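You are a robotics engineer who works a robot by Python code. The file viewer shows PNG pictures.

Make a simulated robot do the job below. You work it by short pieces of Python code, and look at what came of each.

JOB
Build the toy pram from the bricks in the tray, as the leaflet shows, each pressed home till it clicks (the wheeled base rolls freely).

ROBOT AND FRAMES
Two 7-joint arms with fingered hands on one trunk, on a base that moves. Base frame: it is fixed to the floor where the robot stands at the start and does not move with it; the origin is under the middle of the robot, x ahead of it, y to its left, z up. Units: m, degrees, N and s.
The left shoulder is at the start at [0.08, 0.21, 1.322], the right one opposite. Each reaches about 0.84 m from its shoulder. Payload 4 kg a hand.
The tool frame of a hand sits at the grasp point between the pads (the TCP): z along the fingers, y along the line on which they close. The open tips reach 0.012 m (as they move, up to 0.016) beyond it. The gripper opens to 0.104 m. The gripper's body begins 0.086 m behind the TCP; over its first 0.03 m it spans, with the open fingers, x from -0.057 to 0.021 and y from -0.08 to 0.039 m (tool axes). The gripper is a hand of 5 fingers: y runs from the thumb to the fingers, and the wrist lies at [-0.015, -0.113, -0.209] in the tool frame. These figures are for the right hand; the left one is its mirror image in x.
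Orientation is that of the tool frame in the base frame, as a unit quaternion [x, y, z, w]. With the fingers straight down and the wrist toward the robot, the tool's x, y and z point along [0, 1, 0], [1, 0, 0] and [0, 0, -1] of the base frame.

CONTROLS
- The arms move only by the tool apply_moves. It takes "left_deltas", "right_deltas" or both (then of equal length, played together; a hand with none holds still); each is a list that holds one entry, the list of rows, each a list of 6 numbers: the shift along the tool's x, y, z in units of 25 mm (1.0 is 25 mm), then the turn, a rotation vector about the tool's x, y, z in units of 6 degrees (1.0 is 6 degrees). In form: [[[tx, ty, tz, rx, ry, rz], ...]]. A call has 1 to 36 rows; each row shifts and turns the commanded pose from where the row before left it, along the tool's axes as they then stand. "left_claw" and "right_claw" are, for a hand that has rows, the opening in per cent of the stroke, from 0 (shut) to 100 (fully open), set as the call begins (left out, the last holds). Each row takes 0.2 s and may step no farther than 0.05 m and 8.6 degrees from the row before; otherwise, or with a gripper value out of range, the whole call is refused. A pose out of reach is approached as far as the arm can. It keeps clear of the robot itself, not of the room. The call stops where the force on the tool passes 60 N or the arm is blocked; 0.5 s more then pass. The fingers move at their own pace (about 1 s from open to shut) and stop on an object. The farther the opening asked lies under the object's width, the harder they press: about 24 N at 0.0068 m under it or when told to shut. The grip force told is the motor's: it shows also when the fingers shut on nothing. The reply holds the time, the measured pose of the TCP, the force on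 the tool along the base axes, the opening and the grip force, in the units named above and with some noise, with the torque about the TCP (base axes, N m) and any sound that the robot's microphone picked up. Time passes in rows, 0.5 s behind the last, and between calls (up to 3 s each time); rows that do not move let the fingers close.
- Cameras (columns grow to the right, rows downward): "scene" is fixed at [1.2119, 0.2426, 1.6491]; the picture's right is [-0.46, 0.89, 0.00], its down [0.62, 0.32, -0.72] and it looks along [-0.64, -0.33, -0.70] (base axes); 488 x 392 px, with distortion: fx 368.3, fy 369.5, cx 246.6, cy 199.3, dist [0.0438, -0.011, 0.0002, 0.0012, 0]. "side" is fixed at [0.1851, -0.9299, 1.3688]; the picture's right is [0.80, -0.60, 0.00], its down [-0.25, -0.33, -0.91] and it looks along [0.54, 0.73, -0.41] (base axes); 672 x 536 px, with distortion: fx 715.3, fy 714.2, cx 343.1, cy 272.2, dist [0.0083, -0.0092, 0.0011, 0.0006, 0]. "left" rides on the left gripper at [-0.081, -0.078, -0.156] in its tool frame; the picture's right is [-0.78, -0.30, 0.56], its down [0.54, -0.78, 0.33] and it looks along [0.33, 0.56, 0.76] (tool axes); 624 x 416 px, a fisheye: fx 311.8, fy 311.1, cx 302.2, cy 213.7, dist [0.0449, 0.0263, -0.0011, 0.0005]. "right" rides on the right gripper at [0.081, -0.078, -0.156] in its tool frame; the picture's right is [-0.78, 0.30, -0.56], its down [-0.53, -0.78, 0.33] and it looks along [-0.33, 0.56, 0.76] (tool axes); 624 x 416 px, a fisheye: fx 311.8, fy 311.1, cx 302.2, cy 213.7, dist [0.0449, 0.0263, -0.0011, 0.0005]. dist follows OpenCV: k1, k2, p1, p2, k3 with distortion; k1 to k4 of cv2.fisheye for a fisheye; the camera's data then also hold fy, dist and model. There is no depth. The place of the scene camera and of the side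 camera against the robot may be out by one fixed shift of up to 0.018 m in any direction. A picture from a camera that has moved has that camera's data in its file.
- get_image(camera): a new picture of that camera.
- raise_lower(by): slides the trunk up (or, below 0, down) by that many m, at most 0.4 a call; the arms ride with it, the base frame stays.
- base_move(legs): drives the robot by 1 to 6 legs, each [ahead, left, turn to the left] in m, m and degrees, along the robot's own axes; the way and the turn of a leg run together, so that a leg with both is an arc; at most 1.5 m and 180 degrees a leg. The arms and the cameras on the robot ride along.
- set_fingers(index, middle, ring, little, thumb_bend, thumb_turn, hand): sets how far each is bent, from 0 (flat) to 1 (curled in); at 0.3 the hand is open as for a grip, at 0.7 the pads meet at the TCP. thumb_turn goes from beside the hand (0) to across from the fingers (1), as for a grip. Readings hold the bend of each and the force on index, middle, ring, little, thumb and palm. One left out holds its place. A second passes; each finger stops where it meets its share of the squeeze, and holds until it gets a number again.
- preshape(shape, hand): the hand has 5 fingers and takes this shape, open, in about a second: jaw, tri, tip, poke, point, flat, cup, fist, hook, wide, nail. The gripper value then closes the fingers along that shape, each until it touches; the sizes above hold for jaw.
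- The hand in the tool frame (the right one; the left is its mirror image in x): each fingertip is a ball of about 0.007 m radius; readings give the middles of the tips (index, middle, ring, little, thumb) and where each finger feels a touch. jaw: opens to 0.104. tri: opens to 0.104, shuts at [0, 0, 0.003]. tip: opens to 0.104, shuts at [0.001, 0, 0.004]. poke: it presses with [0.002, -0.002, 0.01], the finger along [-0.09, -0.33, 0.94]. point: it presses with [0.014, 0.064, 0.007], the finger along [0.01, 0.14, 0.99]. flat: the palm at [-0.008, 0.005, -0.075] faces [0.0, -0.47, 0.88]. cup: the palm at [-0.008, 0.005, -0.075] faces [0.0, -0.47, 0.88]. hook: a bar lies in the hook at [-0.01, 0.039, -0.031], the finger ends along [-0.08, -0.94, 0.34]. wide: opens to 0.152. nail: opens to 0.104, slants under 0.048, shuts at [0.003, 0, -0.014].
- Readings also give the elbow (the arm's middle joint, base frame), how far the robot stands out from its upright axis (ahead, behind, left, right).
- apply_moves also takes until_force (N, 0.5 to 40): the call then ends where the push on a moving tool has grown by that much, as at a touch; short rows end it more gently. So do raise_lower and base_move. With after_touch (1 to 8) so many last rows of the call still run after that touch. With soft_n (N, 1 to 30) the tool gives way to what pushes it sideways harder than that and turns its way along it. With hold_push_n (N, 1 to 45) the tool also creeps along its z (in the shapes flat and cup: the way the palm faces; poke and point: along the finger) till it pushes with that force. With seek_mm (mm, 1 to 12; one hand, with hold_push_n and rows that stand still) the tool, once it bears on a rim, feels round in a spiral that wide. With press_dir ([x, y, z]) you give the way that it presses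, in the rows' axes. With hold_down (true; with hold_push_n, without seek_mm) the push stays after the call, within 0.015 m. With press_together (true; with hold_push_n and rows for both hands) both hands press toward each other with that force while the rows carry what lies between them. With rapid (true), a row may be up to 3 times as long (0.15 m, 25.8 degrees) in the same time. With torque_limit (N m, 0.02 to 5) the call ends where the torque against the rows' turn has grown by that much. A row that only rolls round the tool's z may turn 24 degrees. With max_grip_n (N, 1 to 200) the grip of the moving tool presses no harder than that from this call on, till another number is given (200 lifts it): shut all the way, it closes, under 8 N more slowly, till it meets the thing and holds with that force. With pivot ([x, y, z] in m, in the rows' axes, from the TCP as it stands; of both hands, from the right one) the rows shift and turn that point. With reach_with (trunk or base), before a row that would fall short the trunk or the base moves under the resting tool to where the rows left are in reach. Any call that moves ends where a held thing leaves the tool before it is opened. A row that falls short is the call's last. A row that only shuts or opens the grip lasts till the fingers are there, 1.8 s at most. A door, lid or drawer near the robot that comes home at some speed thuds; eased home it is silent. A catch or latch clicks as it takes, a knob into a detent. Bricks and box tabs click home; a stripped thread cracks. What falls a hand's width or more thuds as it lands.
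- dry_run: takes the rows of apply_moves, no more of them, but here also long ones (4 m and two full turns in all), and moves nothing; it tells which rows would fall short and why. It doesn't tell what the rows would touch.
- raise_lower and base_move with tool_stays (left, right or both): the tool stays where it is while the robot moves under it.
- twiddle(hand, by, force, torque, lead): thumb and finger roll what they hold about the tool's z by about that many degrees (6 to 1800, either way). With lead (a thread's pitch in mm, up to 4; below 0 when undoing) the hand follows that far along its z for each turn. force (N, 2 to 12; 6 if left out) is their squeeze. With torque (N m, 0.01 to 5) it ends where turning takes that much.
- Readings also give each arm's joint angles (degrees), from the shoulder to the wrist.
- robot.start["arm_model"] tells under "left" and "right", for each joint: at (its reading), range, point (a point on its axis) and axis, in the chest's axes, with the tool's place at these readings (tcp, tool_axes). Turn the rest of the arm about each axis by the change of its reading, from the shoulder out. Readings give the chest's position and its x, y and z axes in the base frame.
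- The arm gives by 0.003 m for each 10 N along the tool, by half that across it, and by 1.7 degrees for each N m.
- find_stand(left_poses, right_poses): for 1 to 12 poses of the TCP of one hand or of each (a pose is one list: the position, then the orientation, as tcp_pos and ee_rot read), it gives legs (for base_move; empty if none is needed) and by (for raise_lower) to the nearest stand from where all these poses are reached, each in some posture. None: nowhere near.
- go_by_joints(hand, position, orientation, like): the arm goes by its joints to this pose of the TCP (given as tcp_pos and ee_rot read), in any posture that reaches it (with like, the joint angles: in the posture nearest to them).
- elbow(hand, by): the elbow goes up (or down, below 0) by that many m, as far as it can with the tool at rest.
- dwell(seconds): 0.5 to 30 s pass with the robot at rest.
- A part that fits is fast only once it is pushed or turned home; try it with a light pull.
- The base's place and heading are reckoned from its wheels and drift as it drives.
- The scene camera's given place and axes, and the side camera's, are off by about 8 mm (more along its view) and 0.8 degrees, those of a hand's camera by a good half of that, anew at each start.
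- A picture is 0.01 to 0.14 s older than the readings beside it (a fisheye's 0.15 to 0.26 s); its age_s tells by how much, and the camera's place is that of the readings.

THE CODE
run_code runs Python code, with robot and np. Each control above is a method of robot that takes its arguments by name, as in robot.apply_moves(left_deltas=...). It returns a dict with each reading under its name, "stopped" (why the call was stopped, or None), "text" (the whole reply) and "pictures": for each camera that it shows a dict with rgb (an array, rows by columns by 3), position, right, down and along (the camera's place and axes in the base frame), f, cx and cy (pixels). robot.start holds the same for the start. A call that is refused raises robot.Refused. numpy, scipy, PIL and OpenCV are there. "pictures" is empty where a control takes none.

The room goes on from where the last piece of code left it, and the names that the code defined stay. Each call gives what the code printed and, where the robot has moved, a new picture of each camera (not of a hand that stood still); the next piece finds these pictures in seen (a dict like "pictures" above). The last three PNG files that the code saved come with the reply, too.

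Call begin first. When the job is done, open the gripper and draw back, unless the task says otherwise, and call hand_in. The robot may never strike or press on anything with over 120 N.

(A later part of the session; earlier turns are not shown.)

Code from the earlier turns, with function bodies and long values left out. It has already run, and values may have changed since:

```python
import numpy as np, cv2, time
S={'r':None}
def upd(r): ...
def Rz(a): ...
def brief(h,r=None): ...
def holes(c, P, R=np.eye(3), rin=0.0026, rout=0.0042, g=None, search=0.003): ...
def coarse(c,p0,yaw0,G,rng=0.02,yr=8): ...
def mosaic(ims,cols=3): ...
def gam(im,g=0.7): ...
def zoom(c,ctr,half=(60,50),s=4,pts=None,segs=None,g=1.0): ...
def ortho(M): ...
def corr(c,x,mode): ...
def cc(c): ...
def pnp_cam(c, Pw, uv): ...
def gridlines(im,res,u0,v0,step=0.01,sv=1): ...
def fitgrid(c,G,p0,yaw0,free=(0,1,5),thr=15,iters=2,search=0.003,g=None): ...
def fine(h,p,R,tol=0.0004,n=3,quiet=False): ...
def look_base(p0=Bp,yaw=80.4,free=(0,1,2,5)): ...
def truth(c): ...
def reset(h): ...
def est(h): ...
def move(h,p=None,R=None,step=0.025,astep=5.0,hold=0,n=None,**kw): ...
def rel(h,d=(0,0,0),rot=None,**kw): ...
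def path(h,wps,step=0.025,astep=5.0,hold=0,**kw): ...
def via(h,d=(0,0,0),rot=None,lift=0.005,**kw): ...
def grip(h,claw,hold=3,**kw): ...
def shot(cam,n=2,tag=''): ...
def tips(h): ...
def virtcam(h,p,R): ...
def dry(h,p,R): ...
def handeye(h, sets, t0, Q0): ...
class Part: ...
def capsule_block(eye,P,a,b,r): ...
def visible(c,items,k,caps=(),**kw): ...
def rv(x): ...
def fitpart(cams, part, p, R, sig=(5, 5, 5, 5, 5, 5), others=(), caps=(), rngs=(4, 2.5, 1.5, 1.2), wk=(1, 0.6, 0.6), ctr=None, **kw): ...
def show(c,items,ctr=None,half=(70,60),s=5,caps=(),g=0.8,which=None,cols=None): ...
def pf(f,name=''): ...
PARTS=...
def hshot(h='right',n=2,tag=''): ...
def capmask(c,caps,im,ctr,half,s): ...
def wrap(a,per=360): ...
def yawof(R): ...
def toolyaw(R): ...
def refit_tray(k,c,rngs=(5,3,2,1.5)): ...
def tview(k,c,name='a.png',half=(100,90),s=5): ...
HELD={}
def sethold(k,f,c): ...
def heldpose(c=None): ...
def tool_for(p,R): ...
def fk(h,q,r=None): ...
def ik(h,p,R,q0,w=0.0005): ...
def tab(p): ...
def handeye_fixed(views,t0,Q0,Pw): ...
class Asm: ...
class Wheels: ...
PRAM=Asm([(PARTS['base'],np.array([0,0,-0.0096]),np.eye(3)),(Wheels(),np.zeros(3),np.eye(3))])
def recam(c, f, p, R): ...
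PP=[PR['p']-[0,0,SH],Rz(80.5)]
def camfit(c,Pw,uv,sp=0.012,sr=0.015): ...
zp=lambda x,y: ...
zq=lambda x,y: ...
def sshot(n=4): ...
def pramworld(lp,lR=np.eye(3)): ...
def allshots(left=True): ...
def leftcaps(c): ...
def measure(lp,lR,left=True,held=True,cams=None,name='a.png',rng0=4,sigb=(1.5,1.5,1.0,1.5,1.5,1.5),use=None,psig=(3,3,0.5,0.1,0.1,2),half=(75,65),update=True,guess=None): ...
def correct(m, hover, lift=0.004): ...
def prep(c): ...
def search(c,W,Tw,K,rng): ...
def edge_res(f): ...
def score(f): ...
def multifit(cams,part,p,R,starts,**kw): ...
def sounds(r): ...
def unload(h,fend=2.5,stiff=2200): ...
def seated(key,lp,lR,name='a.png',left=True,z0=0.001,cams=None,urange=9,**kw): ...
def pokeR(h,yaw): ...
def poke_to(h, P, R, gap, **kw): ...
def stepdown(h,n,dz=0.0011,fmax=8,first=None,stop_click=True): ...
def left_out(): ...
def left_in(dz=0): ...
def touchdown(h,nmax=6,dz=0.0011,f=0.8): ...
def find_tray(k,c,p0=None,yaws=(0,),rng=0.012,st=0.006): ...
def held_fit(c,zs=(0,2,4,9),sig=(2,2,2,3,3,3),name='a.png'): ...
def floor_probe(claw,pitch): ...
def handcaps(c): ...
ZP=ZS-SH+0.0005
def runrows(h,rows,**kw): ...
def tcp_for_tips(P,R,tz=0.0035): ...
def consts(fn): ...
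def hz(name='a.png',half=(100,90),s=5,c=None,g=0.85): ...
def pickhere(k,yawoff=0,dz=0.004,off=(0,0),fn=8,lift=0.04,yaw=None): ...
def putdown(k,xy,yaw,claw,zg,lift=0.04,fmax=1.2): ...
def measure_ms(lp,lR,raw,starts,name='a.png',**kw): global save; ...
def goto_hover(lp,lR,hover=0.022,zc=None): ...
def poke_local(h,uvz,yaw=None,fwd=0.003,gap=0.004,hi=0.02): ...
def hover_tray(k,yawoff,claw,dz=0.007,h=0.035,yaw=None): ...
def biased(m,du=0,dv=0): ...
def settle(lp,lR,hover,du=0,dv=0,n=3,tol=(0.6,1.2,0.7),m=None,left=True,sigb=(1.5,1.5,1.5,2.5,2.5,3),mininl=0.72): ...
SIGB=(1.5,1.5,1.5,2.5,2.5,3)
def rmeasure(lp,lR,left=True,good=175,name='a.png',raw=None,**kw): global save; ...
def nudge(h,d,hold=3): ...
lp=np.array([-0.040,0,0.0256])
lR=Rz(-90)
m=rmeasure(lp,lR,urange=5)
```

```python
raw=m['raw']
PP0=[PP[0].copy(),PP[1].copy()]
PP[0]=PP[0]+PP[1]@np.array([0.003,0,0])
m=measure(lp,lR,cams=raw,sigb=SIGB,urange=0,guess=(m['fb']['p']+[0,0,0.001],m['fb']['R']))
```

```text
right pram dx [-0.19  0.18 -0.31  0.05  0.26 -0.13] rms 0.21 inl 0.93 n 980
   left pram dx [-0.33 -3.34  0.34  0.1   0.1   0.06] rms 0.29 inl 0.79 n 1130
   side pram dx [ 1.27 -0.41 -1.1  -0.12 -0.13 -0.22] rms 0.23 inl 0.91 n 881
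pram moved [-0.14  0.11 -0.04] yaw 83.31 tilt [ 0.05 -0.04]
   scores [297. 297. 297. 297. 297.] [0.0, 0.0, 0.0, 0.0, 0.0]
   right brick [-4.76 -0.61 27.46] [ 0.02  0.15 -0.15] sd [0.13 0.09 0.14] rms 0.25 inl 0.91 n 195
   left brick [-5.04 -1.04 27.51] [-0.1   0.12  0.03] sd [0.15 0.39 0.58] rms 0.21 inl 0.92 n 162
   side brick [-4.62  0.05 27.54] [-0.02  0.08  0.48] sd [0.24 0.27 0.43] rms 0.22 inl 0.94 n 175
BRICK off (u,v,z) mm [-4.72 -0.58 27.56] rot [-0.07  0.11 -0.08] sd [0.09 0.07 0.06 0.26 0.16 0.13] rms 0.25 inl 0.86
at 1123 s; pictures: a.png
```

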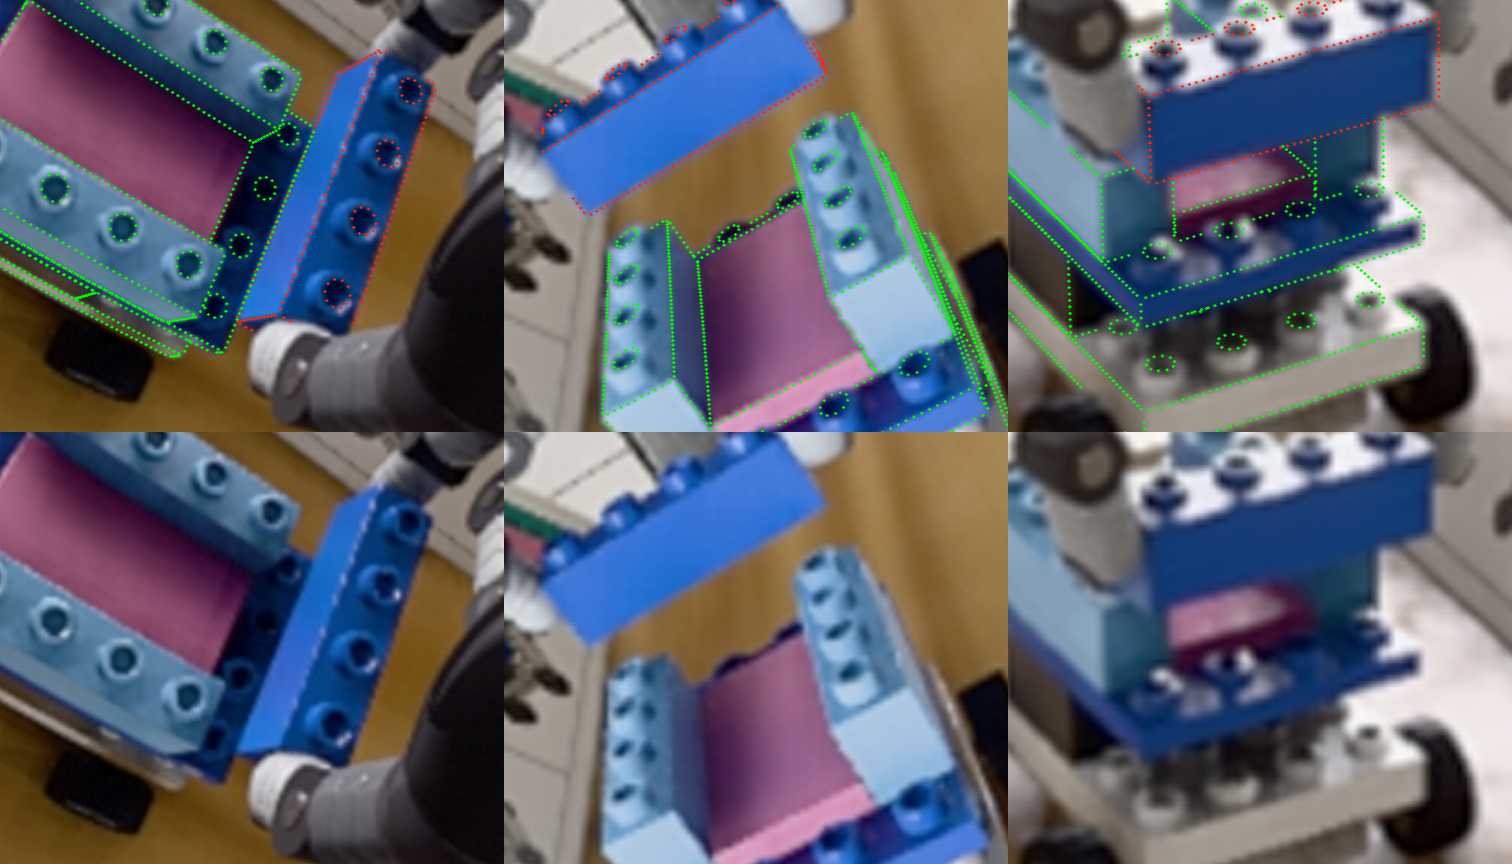

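```python
def prefit(c,ur=4.5,held=True,vs=(0,)):
    oth=[]
    if held:
        bp,bR=heldpose(); oth=[(HELD['part'],bp,bR)]
    best=None
    for du in np.arange(-ur,ur+0.01,1.5):
        for dv in vs:
            f=fitpart([c],PRAM,PP[0]+PP[1]@np.array([du,dv,0])*1e-3,PP[1],sig=(3,3,0.03,0.03,0.03,2),others=oth,rngs=(3,2,1.5))
            s=score(f)
            if best is None or s>best[0]: best=(s,f)
    f=best[1]; d=PP[1].T@(f['p']-PP[0])*1e3
    PP[0]=np.r_[f['p'][:2],ZP]; PP[1]=Rz(yawof(f['R']))
    print('prefit moved',d[:2].round(1),'yaw %.2f inl %.2f score %d'%(yawof(f['R']),f['inl'],best[0]))
    return f
print(type(raw),[c.get('cam') for c in raw])
_rm=rmeasure
def rmeasure(lp,lR,left=True,good=175,name='a.png',raw=None,ur=3,**kw):
    raw=raw or allshots(left)
    prefit(raw[0],ur)
    return _rm(lp,lR,left=left,good=good,name=name,raw=raw,urange=0,**kw)
correct(biased(m,-1.5,0),0.021,lift=0.002)
rel('right',[0,0,-0.013],step=0.004,hold=2)
m=rmeasure(lp,lR,good=200)
```

```text
<class 'list'> ['right', 'left', 'side']
r p=[ 0.6145 -0.3123  0.9667] yaw=-6.7 z=[ 0.  0. -1.] F=[-1.0, -0.3, -1.0] M=[-0.01, 0.0, 0.01] w=0.058 g=8.2 ff=[7.1, 0.0, 0.0, 0.0, 7.0, 0.0] | right joints allow a turn about the tool's z of: [80.0, -190.0]
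prefit moved [3.9 1.2] yaw 83.24 inl 0.88 score 487
pram moved [-0.37 -0.26  0.02] yaw 83.19 tilt [ 0.04 -0.  ]
   right brick [-2.92 -0.81  7.83] [ 0.04 -9.3  -0.09] sd [0.14 0.11 0.2 ] rms 0.32 inl 0.86 n 164
   left brick [-2.58 -0.42  7.9 ] [ 0.01 -9.21  0.5 ] sd [0.17 0.37 0.63] rms 0.28 inl 0.78 n 134
   side brick [-2.59 -0.31  7.89] [ 0.03 -9.29  0.09] sd [0.26 0.27 0.49] rms 0.23 inl 0.86 n 174
BRICK off (u,v,z) mm [-2.78 -0.49  7.89] rot [ 0.02 -9.27  0.15] sd [0.1  0.12 0.07 0.41 0.21 0.2 ] rms 0.30 i
score 202
at 1127 s; pictures: scene, right, side, a.png
```

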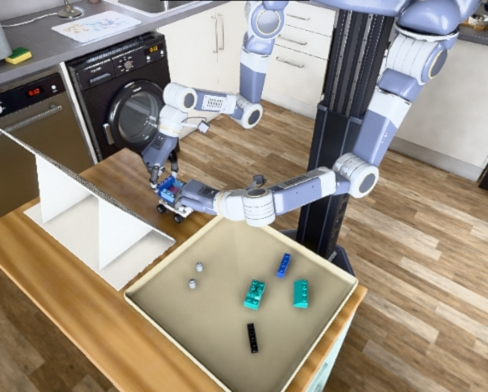

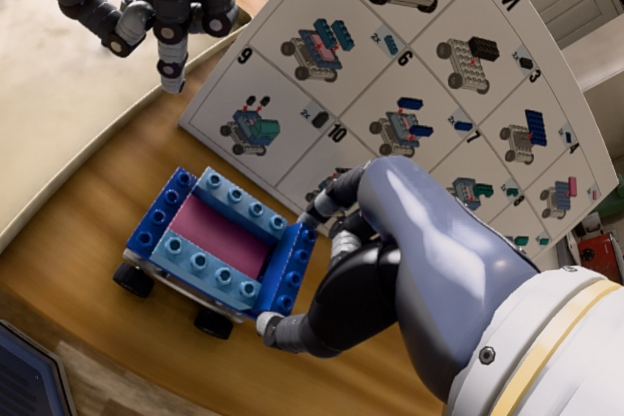

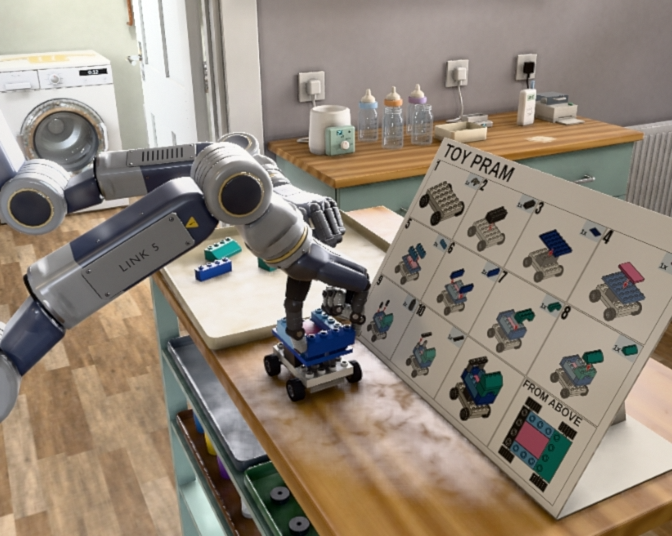

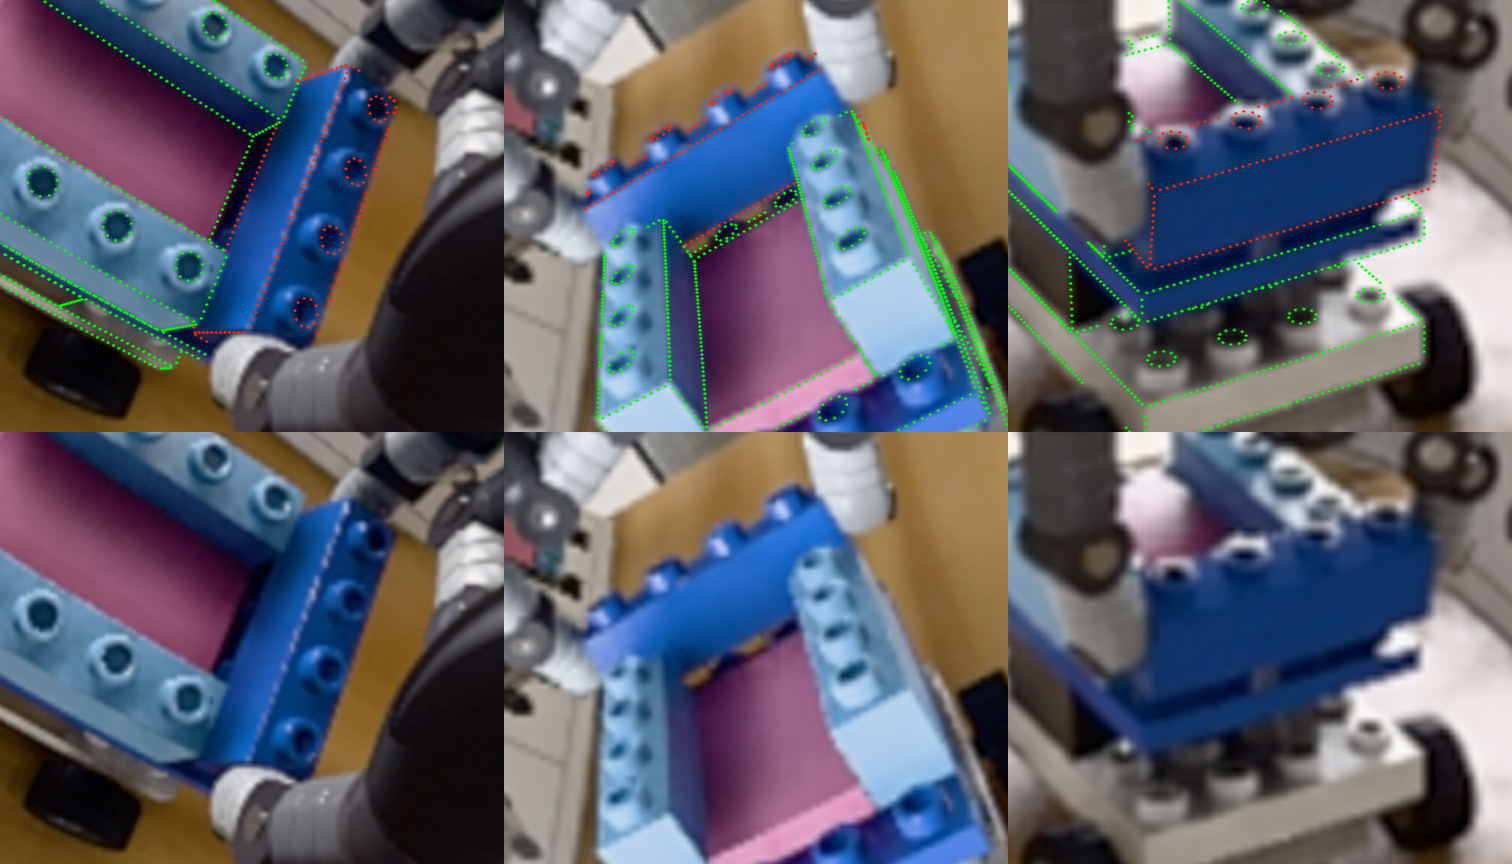

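```python
correct(biased(m,-2.0,0),0.0075,lift=0.003)
m=rmeasure(lp,lR,good=200)
brief('right')
```

```text
prefit moved [-0.4  0.1] yaw 83.14 inl 0.76 score 487
pram moved [-0.14 -0.04  0.  ] yaw 83.23 tilt [ 0.08 -0.04]
   right brick [-1.72 -0.3   7.88] [-0.52 -0.71 -0.03] sd [0.16 0.14 0.25] rms 0.33 inl 0.80 n 146
   left brick [-1.82 -0.21  7.92] [-0.54 -0.63 -0.25] sd [0.16 0.37 0.61] rms 0.26 inl 0.87 n 135
   side brick [-1.64  0.64  7.92] [-0.57 -0.69 -0.04] sd [0.25 0.26 0.46] rms 0.26 inl 0.86 n 174
BRICK off (u,v,z) mm [-1.67  0.07  7.94] rot [-0.56 -0.68  0.05] sd [0.11 0.14 0.06 0.39 0.2  0.22] rms 0.29 i
score 208
r p=[ 0.6157 -0.308   0.9676] yaw=-6.7 z=[-0.014 -0.159 -0.987] F=[0.7, 0.9, -0.2] M=[0.01, -0.03, 0.02] w=0.058 g=8.5 ff=[7.0, 0.0, 0.0, 0.1, 7.0, 0.0]
at 1130 s; pictures: scene, right, side, a.png
```

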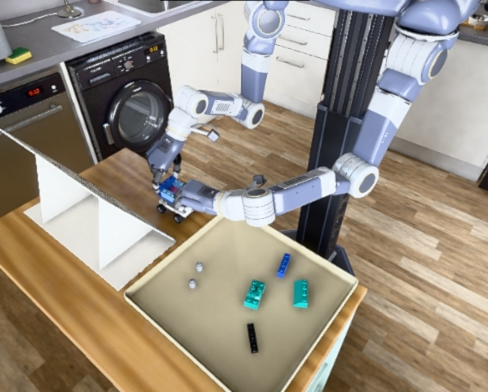

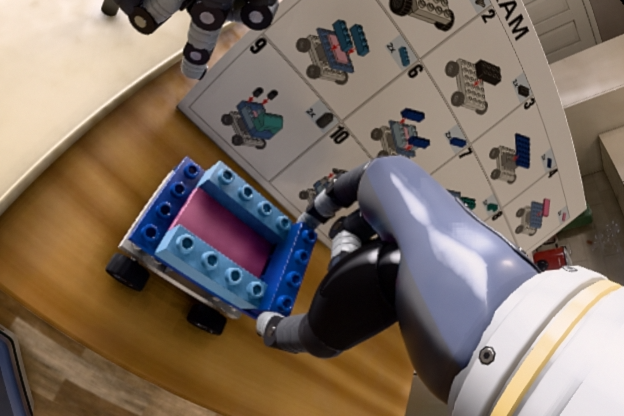

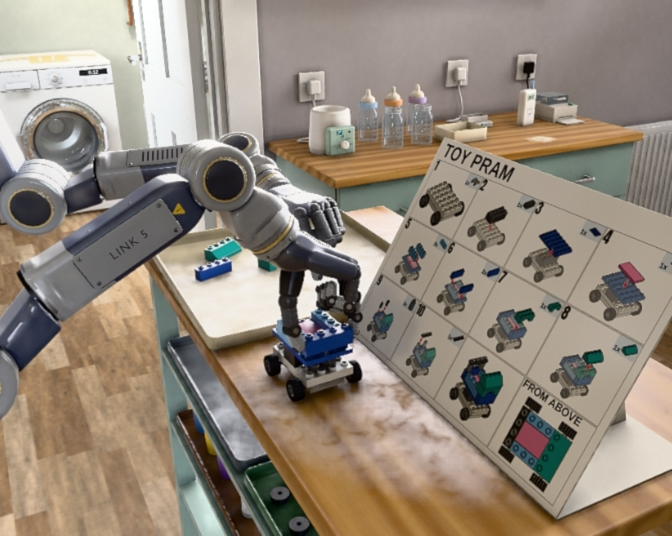

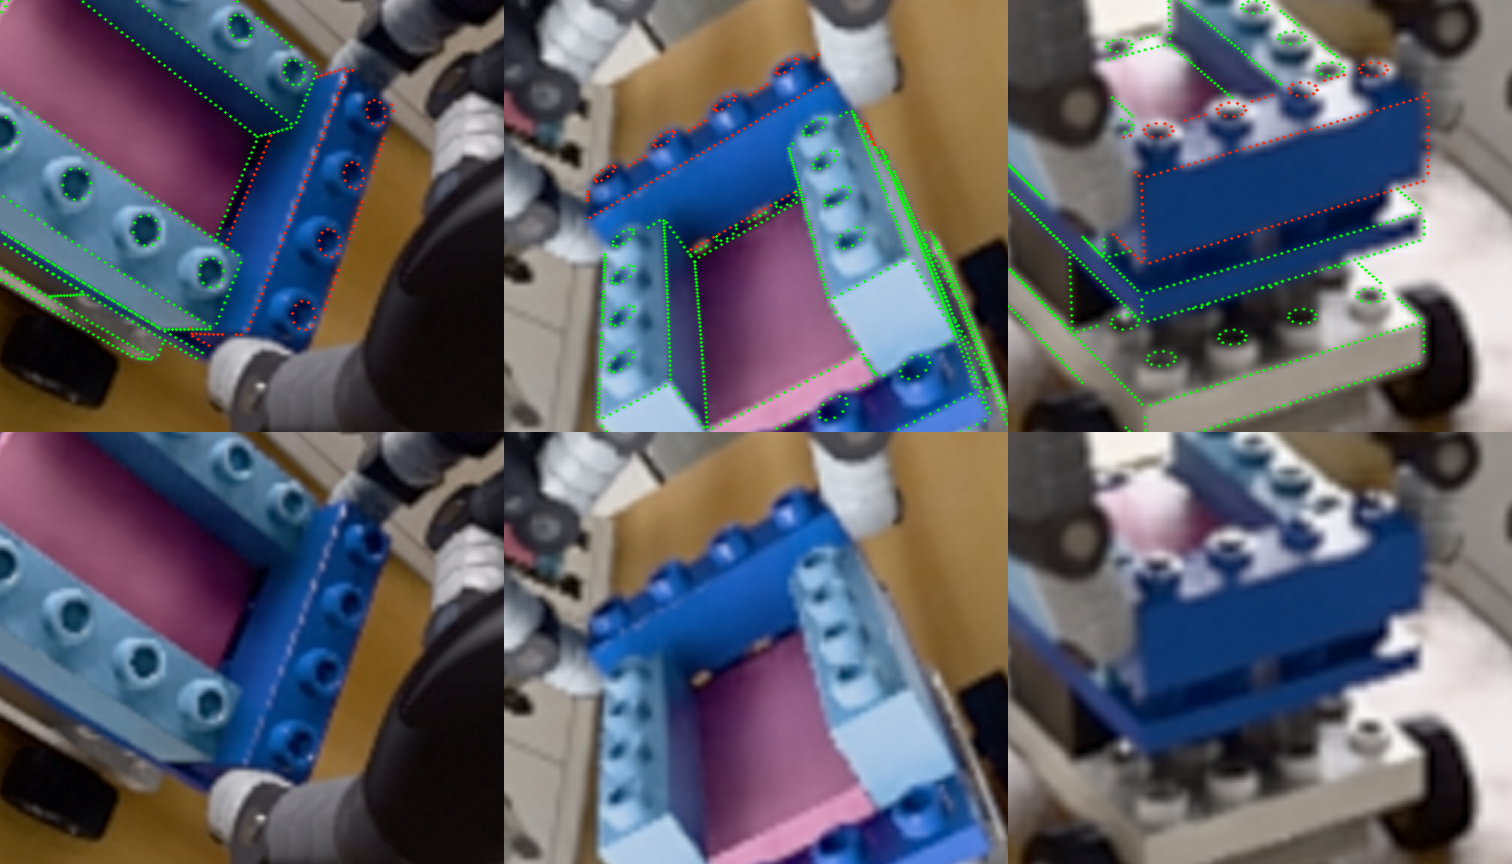

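```python
nudge('right',PP[1]@np.array([0.0007,0,-0.0014]),hold=1)
nudge('right',PP[1]@np.array([0.0007,0,-0.0012]),hold=2)
m=rmeasure(lp,lR,good=190,name='b.png')
if abs(m['e'][0])<0.8 and abs(m['e'][1])<0.8 and m['score']>160:
    stepdown('right',4,dz=0.0011,fmax=1.8)
    m=rmeasure(lp,lR,good=180)
```

```text
Traceback (most recent call last):
  File "code156", line 1, in <module>
    nudge('right',PP[1]@np.array([0.0007,0,-0.0014]),hold=1)
    ~~~~~^^^^^^^^^^^^^^^^^^^^^^^^^^^^^^^^^^^^^^^^^^^^^^^^^^^
  File "code148", line 5, in nudge
    print('nudge',np.round(np.array(d)*1000,1),'F',r[h+'_mean force'],sounds(r)); return r
                                                   ~^^^^^^^^^^^^^^^^^
KeyError: 'right_mean force'
at 1130 s; pictures: scene, side
```

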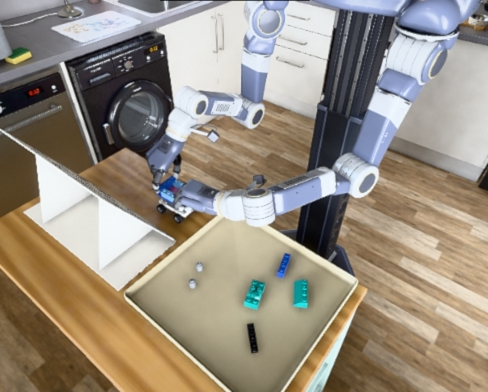

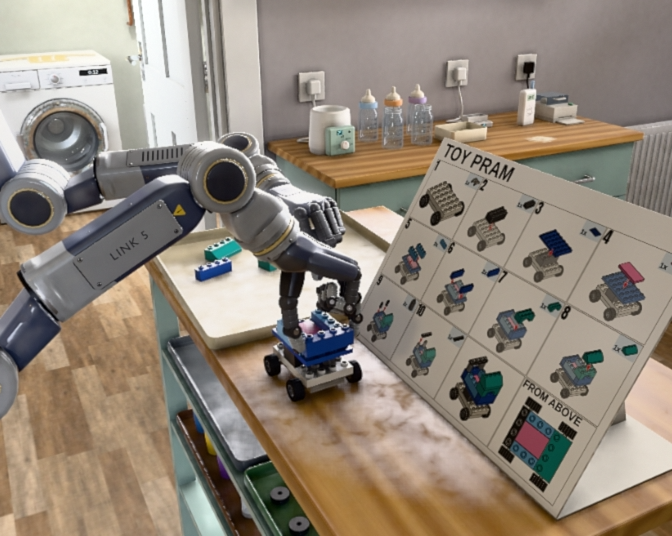

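```python
nudge('right',PP[1]@np.array([0.0007,0,-0.0012]),hold=3)
m=rmeasure(lp,lR,good=190,name='b.png')
if abs(m['e'][0])<0.8 and abs(m['e'][1])<0.8 and m['score']>160:
    stepdown('right',4,dz=0.0011,fmax=1.8)
    m=rmeasure(lp,lR,good=180)
```

```text
nudge [ 0.1  0.7 -1.2] F [0.09, 0.05, -0.38] []
prefit moved [-0.4  0.5] yaw 83.12 inl 0.73 score 465
pram moved [-0.09 -0.05  0.05] yaw 83.22 tilt [ 0.08 -0.03]
   right brick [-0.6  -0.49  4.3 ] [-0.35  1.98 -0.16] sd [0.14 0.15 0.23] rms 0.25 inl 0.91 n 134
   left brick [-0.96 -0.68  4.31] [-0.34  1.84 -0.05] sd [0.19 0.42 0.73] rms 0.32 inl 0.78 n 105
   side brick [-0.62  0.23  4.25] [-0.33  1.83  0.13] sd [0.26 0.26 0.46] rms 0.27 inl 0.89 n 168
BRICK off (u,v,z) mm [-0.59 -0.41  4.29] rot [-0.37  1.88 -0.16] sd [0.11 0.17 0.07 0.49 0.22 0.2 ] rms 0.29 i
score 181
down 1.1 p [0.6151, -0.3062, 0.963] F [0.23 0.06 0.27] ff [7.1, 0.0, 6.9] tip [-0.2 36.5  4. ] []
down 2.2 p [0.6172, -0.3072, 0.9626] F [-0.49  0.11  1.89] ff [7.6, 0.0, 6.9] tip [-0.2 36.5  4. ] []
prefit moved [-0.4  0.2] yaw 83.16 inl 0.77 score 483
pram moved [-0.15 -0.05  0.01] yaw 83.24 tilt [ 0.09 -0.03]
   right brick [-0.72 -0.37  3.31] [-0.36  3.33 -0.01] sd [0.15 0.15 0.24] rms 0.23 inl 0.90 n 133
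   left brick [-1.15 -0.68  3.3 ] [-0.37  3.22 -0.09] sd [0.19 0.41 0.7 ] rms 0.33 inl 0.73 n 103
   side brick [-0.74  0.22  3.27] [-0.33  3.19  0.35] sd [0.27 0.27 0.49] rms 0.31 inl 0.81 n 170
BRICK off (u,v,z) mm [-0.73 -0.36  3.3 ] rot [-0.37  3.25  0.01] sd [0.11 0.18 0.07 0.5  0.22 0.21] rms 0.30 i
score 174
at 1135 s; pictures: scene, right, side, b.png, a.png
```

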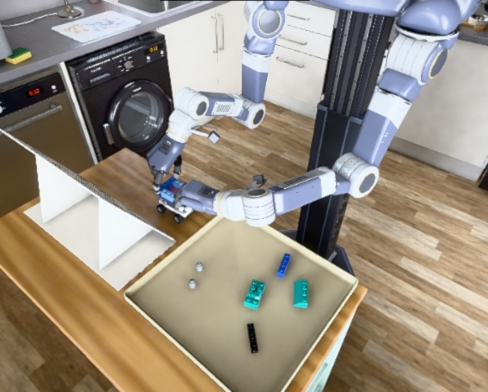

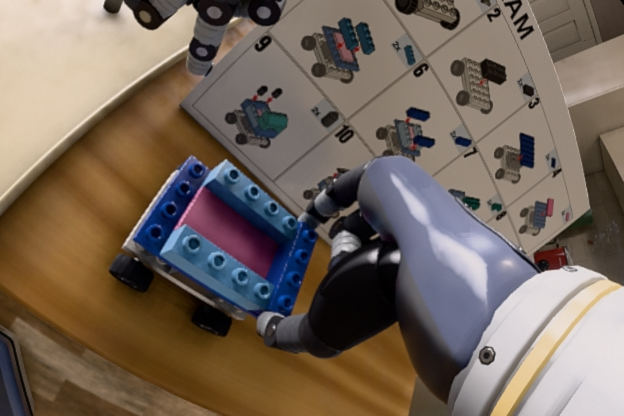

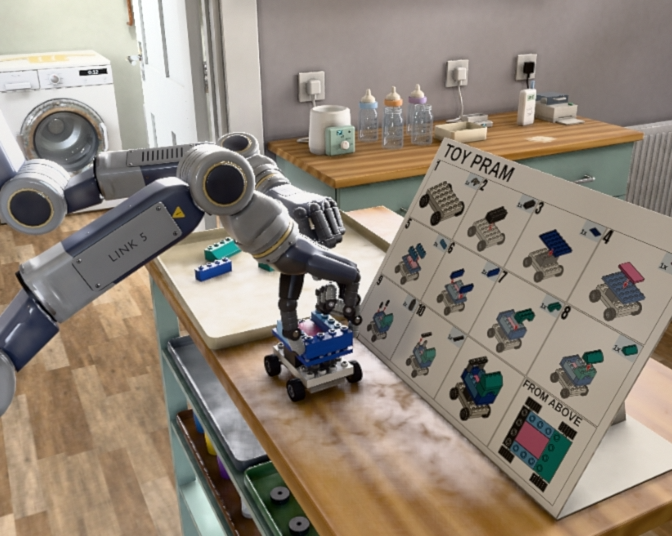

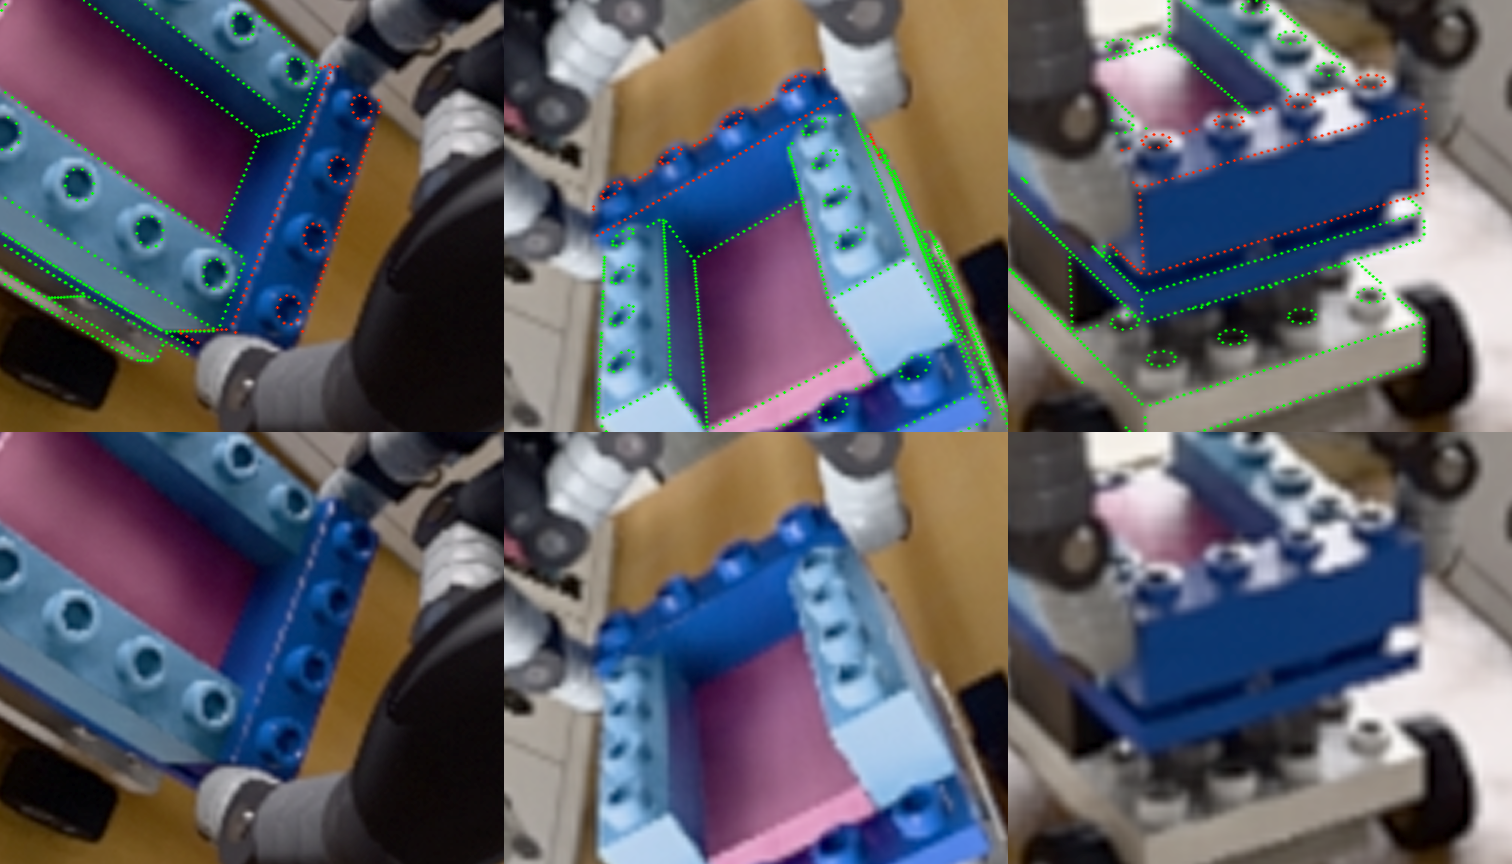

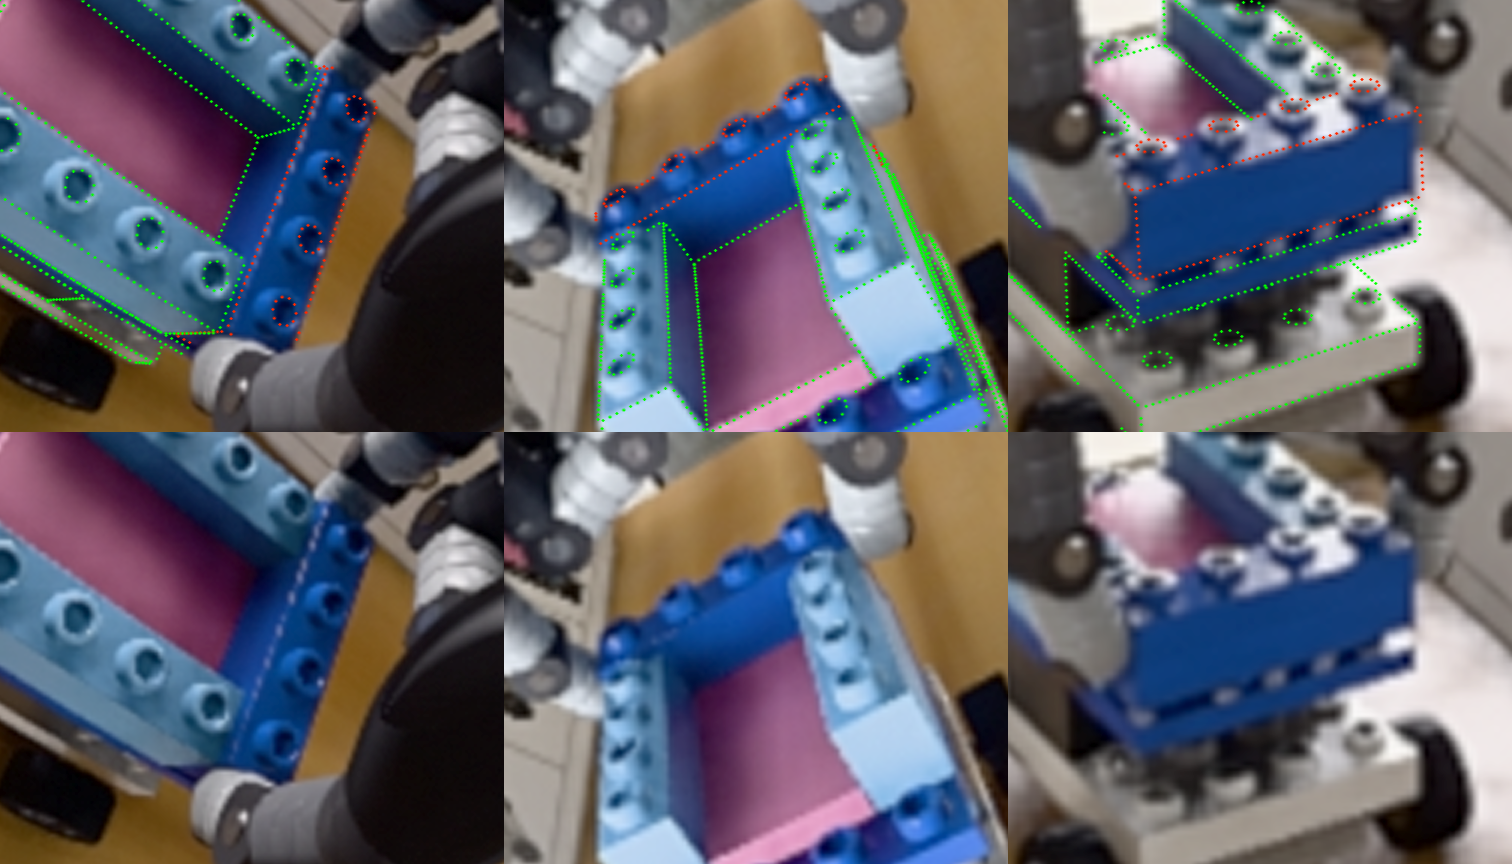

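```python
yl=yawof(PP[1])-180
RpL=pokeR('left',yl)
Pt,_=pramworld(np.array([0.024,-0.024,0.0492]))
print(dry('left',Pt+[0,0,0.01],RpL))
PtL,RpL=poke_local('left',[0.024,-0.024,0.0492],yaw=yl,fwd=0.002,gap=0.005)
print(S['r']['left_elbow'],S['r']['left_ft_force'],S['r']['right_ft_force'])
m=rmeasure(lp,lR,good=150)
```

```text
every row is in reach
tip local [ 27.1 -23.2  59.1]
[0.4824, 0.1284, 1.0967] [-0.5, -0.6, -0.1] [0.2, 0.1, 1.7]
prefit moved [-0.1  0.4] yaw 83.15 inl 0.77 score 492
pram moved [-0.34  0.23  0.08] yaw 83.28 tilt [ 0.08 -0.05]
   right brick [ 0.04 -0.27  3.36] [-0.11 -0.04 -0.25] sd [0.15 0.15 0.26] rms 0.29 inl 0.78 n 129
   left brick [0.17 0.13 3.38] [-0.13 -0.03 -0.23] sd [0.14 0.24 0.45] rms 0.23 inl 0.80 n 116
   side brick [0.19 0.56 3.35] [-0.09  0.    0.14] sd [0.26 0.26 0.48] rms 0.26 inl 0.82 n 172
BRICK off (u,v,z) mm [0.14 0.05 3.38] rot [-0.13 -0.01 -0.1 ] sd [0.11 0.16 0.07 0.5  0.22 0.23] rms 0.28 inl 
score 171
at 1138 s; pictures: scene, left, side, a.png
```

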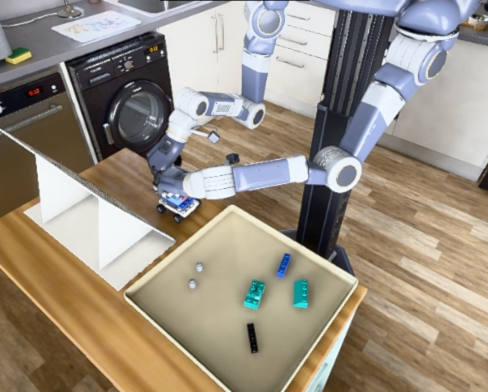

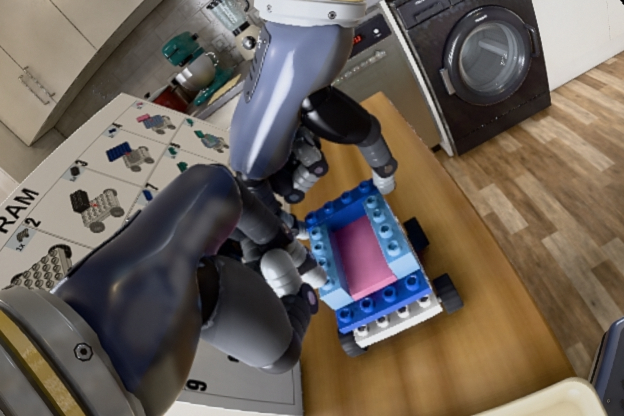

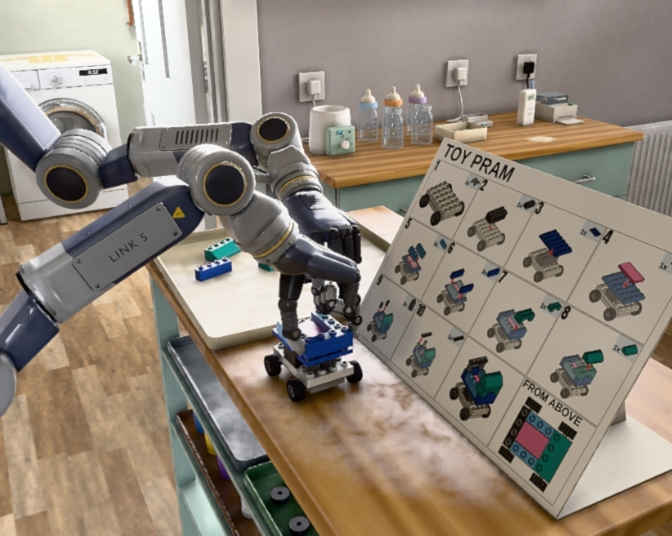

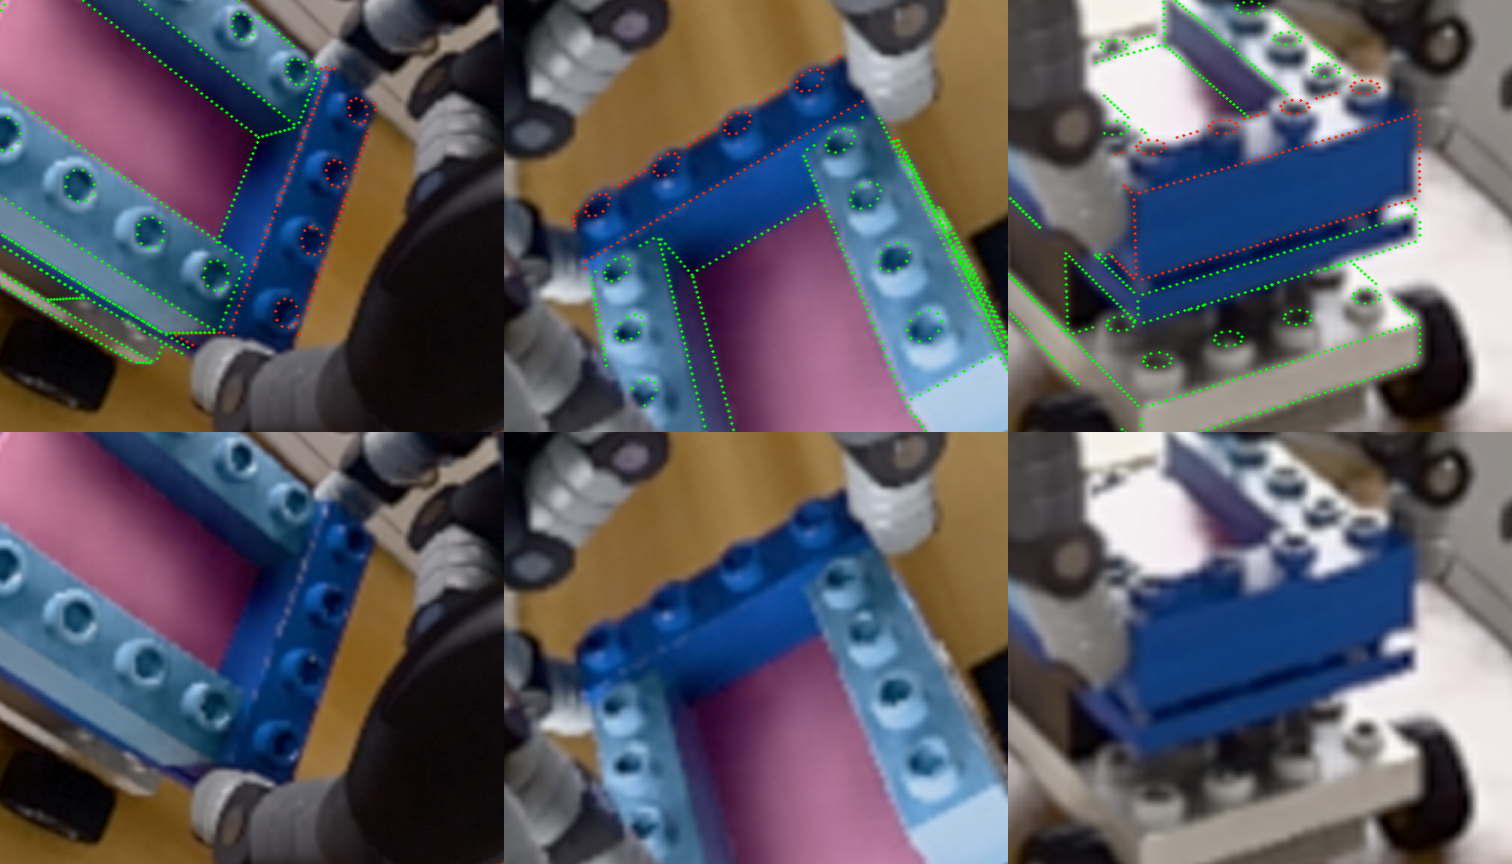

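```python
stepdown('left',10,dz=0.0013,fmax=5.5)
print(S['r']['left_touch'])
grip('right',0,hold=3,max_grip_n=18)
stepdown('right',12,dz=0.0011,fmax=12.5)
print('left F',S['r']['left_mean force'])
m=rmeasure(lp,lR,good=150)
```

```text
down 1.3 p [0.6521, -0.2437, 0.9767] F [ 0.08  0.2  -0.26] ff [0.0, 0.0, 0.0] tip [-3.2 -0.1  3.3] []
down 2.6 p [0.6517, -0.2433, 0.9762] F [ 0.18  0.01 -0.03] ff [0.0, 0.1, 0.1] tip [-3.2 -0.1  3.3] []
down 3.9 p [0.652, -0.245, 0.9738] F [ 0.   -0.34 -0.04] ff [0.2, 0.0, 0.0] tip [-3.2 -0.1  3.3] []
down 5.2 p [0.6507, -0.245, 0.9742] F [-0.08  0.08  1.59] ff [3.4, 0.0, 0.1] tip [-2.4 -1.2  3.1] []
down 6.5 p [0.6506, -0.2448, 0.9746] F [0.07 1.26 5.39] ff [5.8, 0.1, 0.0] tip [-1.4  1.1  3.2] []
down 7.8 p [0.6506, -0.2454, 0.9747] F [0.05 0.81 7.08] ff [7.2, 0.0, 0.0] tip [-1.4  1.1  3.2] []
[[-0.0017, 0.0036, 0.0111], None, None, None, None]
r p=[ 0.6147 -0.3064  0.9625] yaw=-6.6 z=[-0.014 -0.162 -0.987] F=[0.6, -0.8, 1.4] M=[-0.02, -0.07, -0.02] w=0.0548 g=17.8 ff=[18.4, 0.0, 0.0, 0.0, 17.7, 0.0] | right joints allow a turn about the tool's z of: [200.0, -200.0]
down 1.1 p [0.6162, -0.3057, 0.9625] F [0.16 0.04 3.46] ff [18.2, 0.0, 18.1] tip [-0.1 36.2  4.1] []
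down 2.2 p [0.6148, -0.3058, 0.9623] F [0.13 1.72 4.12] ff [18.4, 0.1, 18.1] tip [ 1.8 35.9  4.4] []
down 3.3 p [0.6152, -0.3061, 0.9618] F [0.08 2.46 6.76] ff [17.8, 0.1, 18.7] tip [ 1.8 35.9  4.4] []
down 4.4 p [0.617, -0.307, 0.9618] F [1.2  1.89 6.95] ff [18.8, 0.0, 17.9] tip [ 1.8 35.9  4.4] []
down 5.5 p [0.6163, -0.3058, 0.9612] F [0.44 1.75 9.49] ff [18.5, 0.1, 18.5] tip [-0.1 35.6  3.6] []
down 6.6 p [0.6166, -0.3053, 0.9609] F [-0.66  1.57 11.05] ff [18.3, 0.0, 18.9] tip [-0.1 35.6  3.6] []
down 7.7 p [0.6162, -0.3042, 0.9596] F [0.47 1.91 9.99] ff [18.8, 0.0, 18.4] tip [-0.1 35.6  3.6] []
down 8.8 p [0.6152, -0.3049, 0.9581] F [-0.46  1.97 11.69] ff [18.4, 0.0, 18.8] tip [-0.1 35.6  3.6] []
down 9.9 p [0.6151, -0.3054, 0.9577] F [ 0.01  2.09 12.42] ff [18.8, 0.1, 18.6] tip [-0.1 35.6  3.6] []
down 11.0 p [0.6158, -0.3053, 0.9583] F [ 0.97  1.86 14.15] ff [18.8, 0.1, 18.5] tip [-0.1 35.6  3.6] ['heard: click']
left F [0.25, -1.6, 6.05]
prefit moved [1.8 0.1] yaw 83.28 inl 0.80 score 516
pram moved [ 0.03 -0.02 -0.07] yaw 83.25 tilt [ 0.09 -0.05]
   right brick [-0.68 -0.   -5.77] [-1.52  0.93 -1.56] sd [0.16 0.28 0.46] rms 0.24 inl 0.78 n 111
   left brick [-0.96 -0.1  -5.75] [-1.53  0.93 -1.54] sd [0.29 0.61 0.9 ] rms 0.33 inl 0.78 n 84
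   side brick [-0.51  0.26 -5.78] [-1.46  0.93 -1.49] sd [0.26 0.28 0.54] rms 0.27 inl 0.81 n 171
BRICK off (u,v,z) mm [-0.59 -0.05 -5.77] rot [-1.51  0.93 -1.42] sd [0.13 0.39 0.14 1.46 0.42 0.4 ] rms 0.27 i
score 82
at 1155 s; pictures: scene, right, left, side, a.png
```

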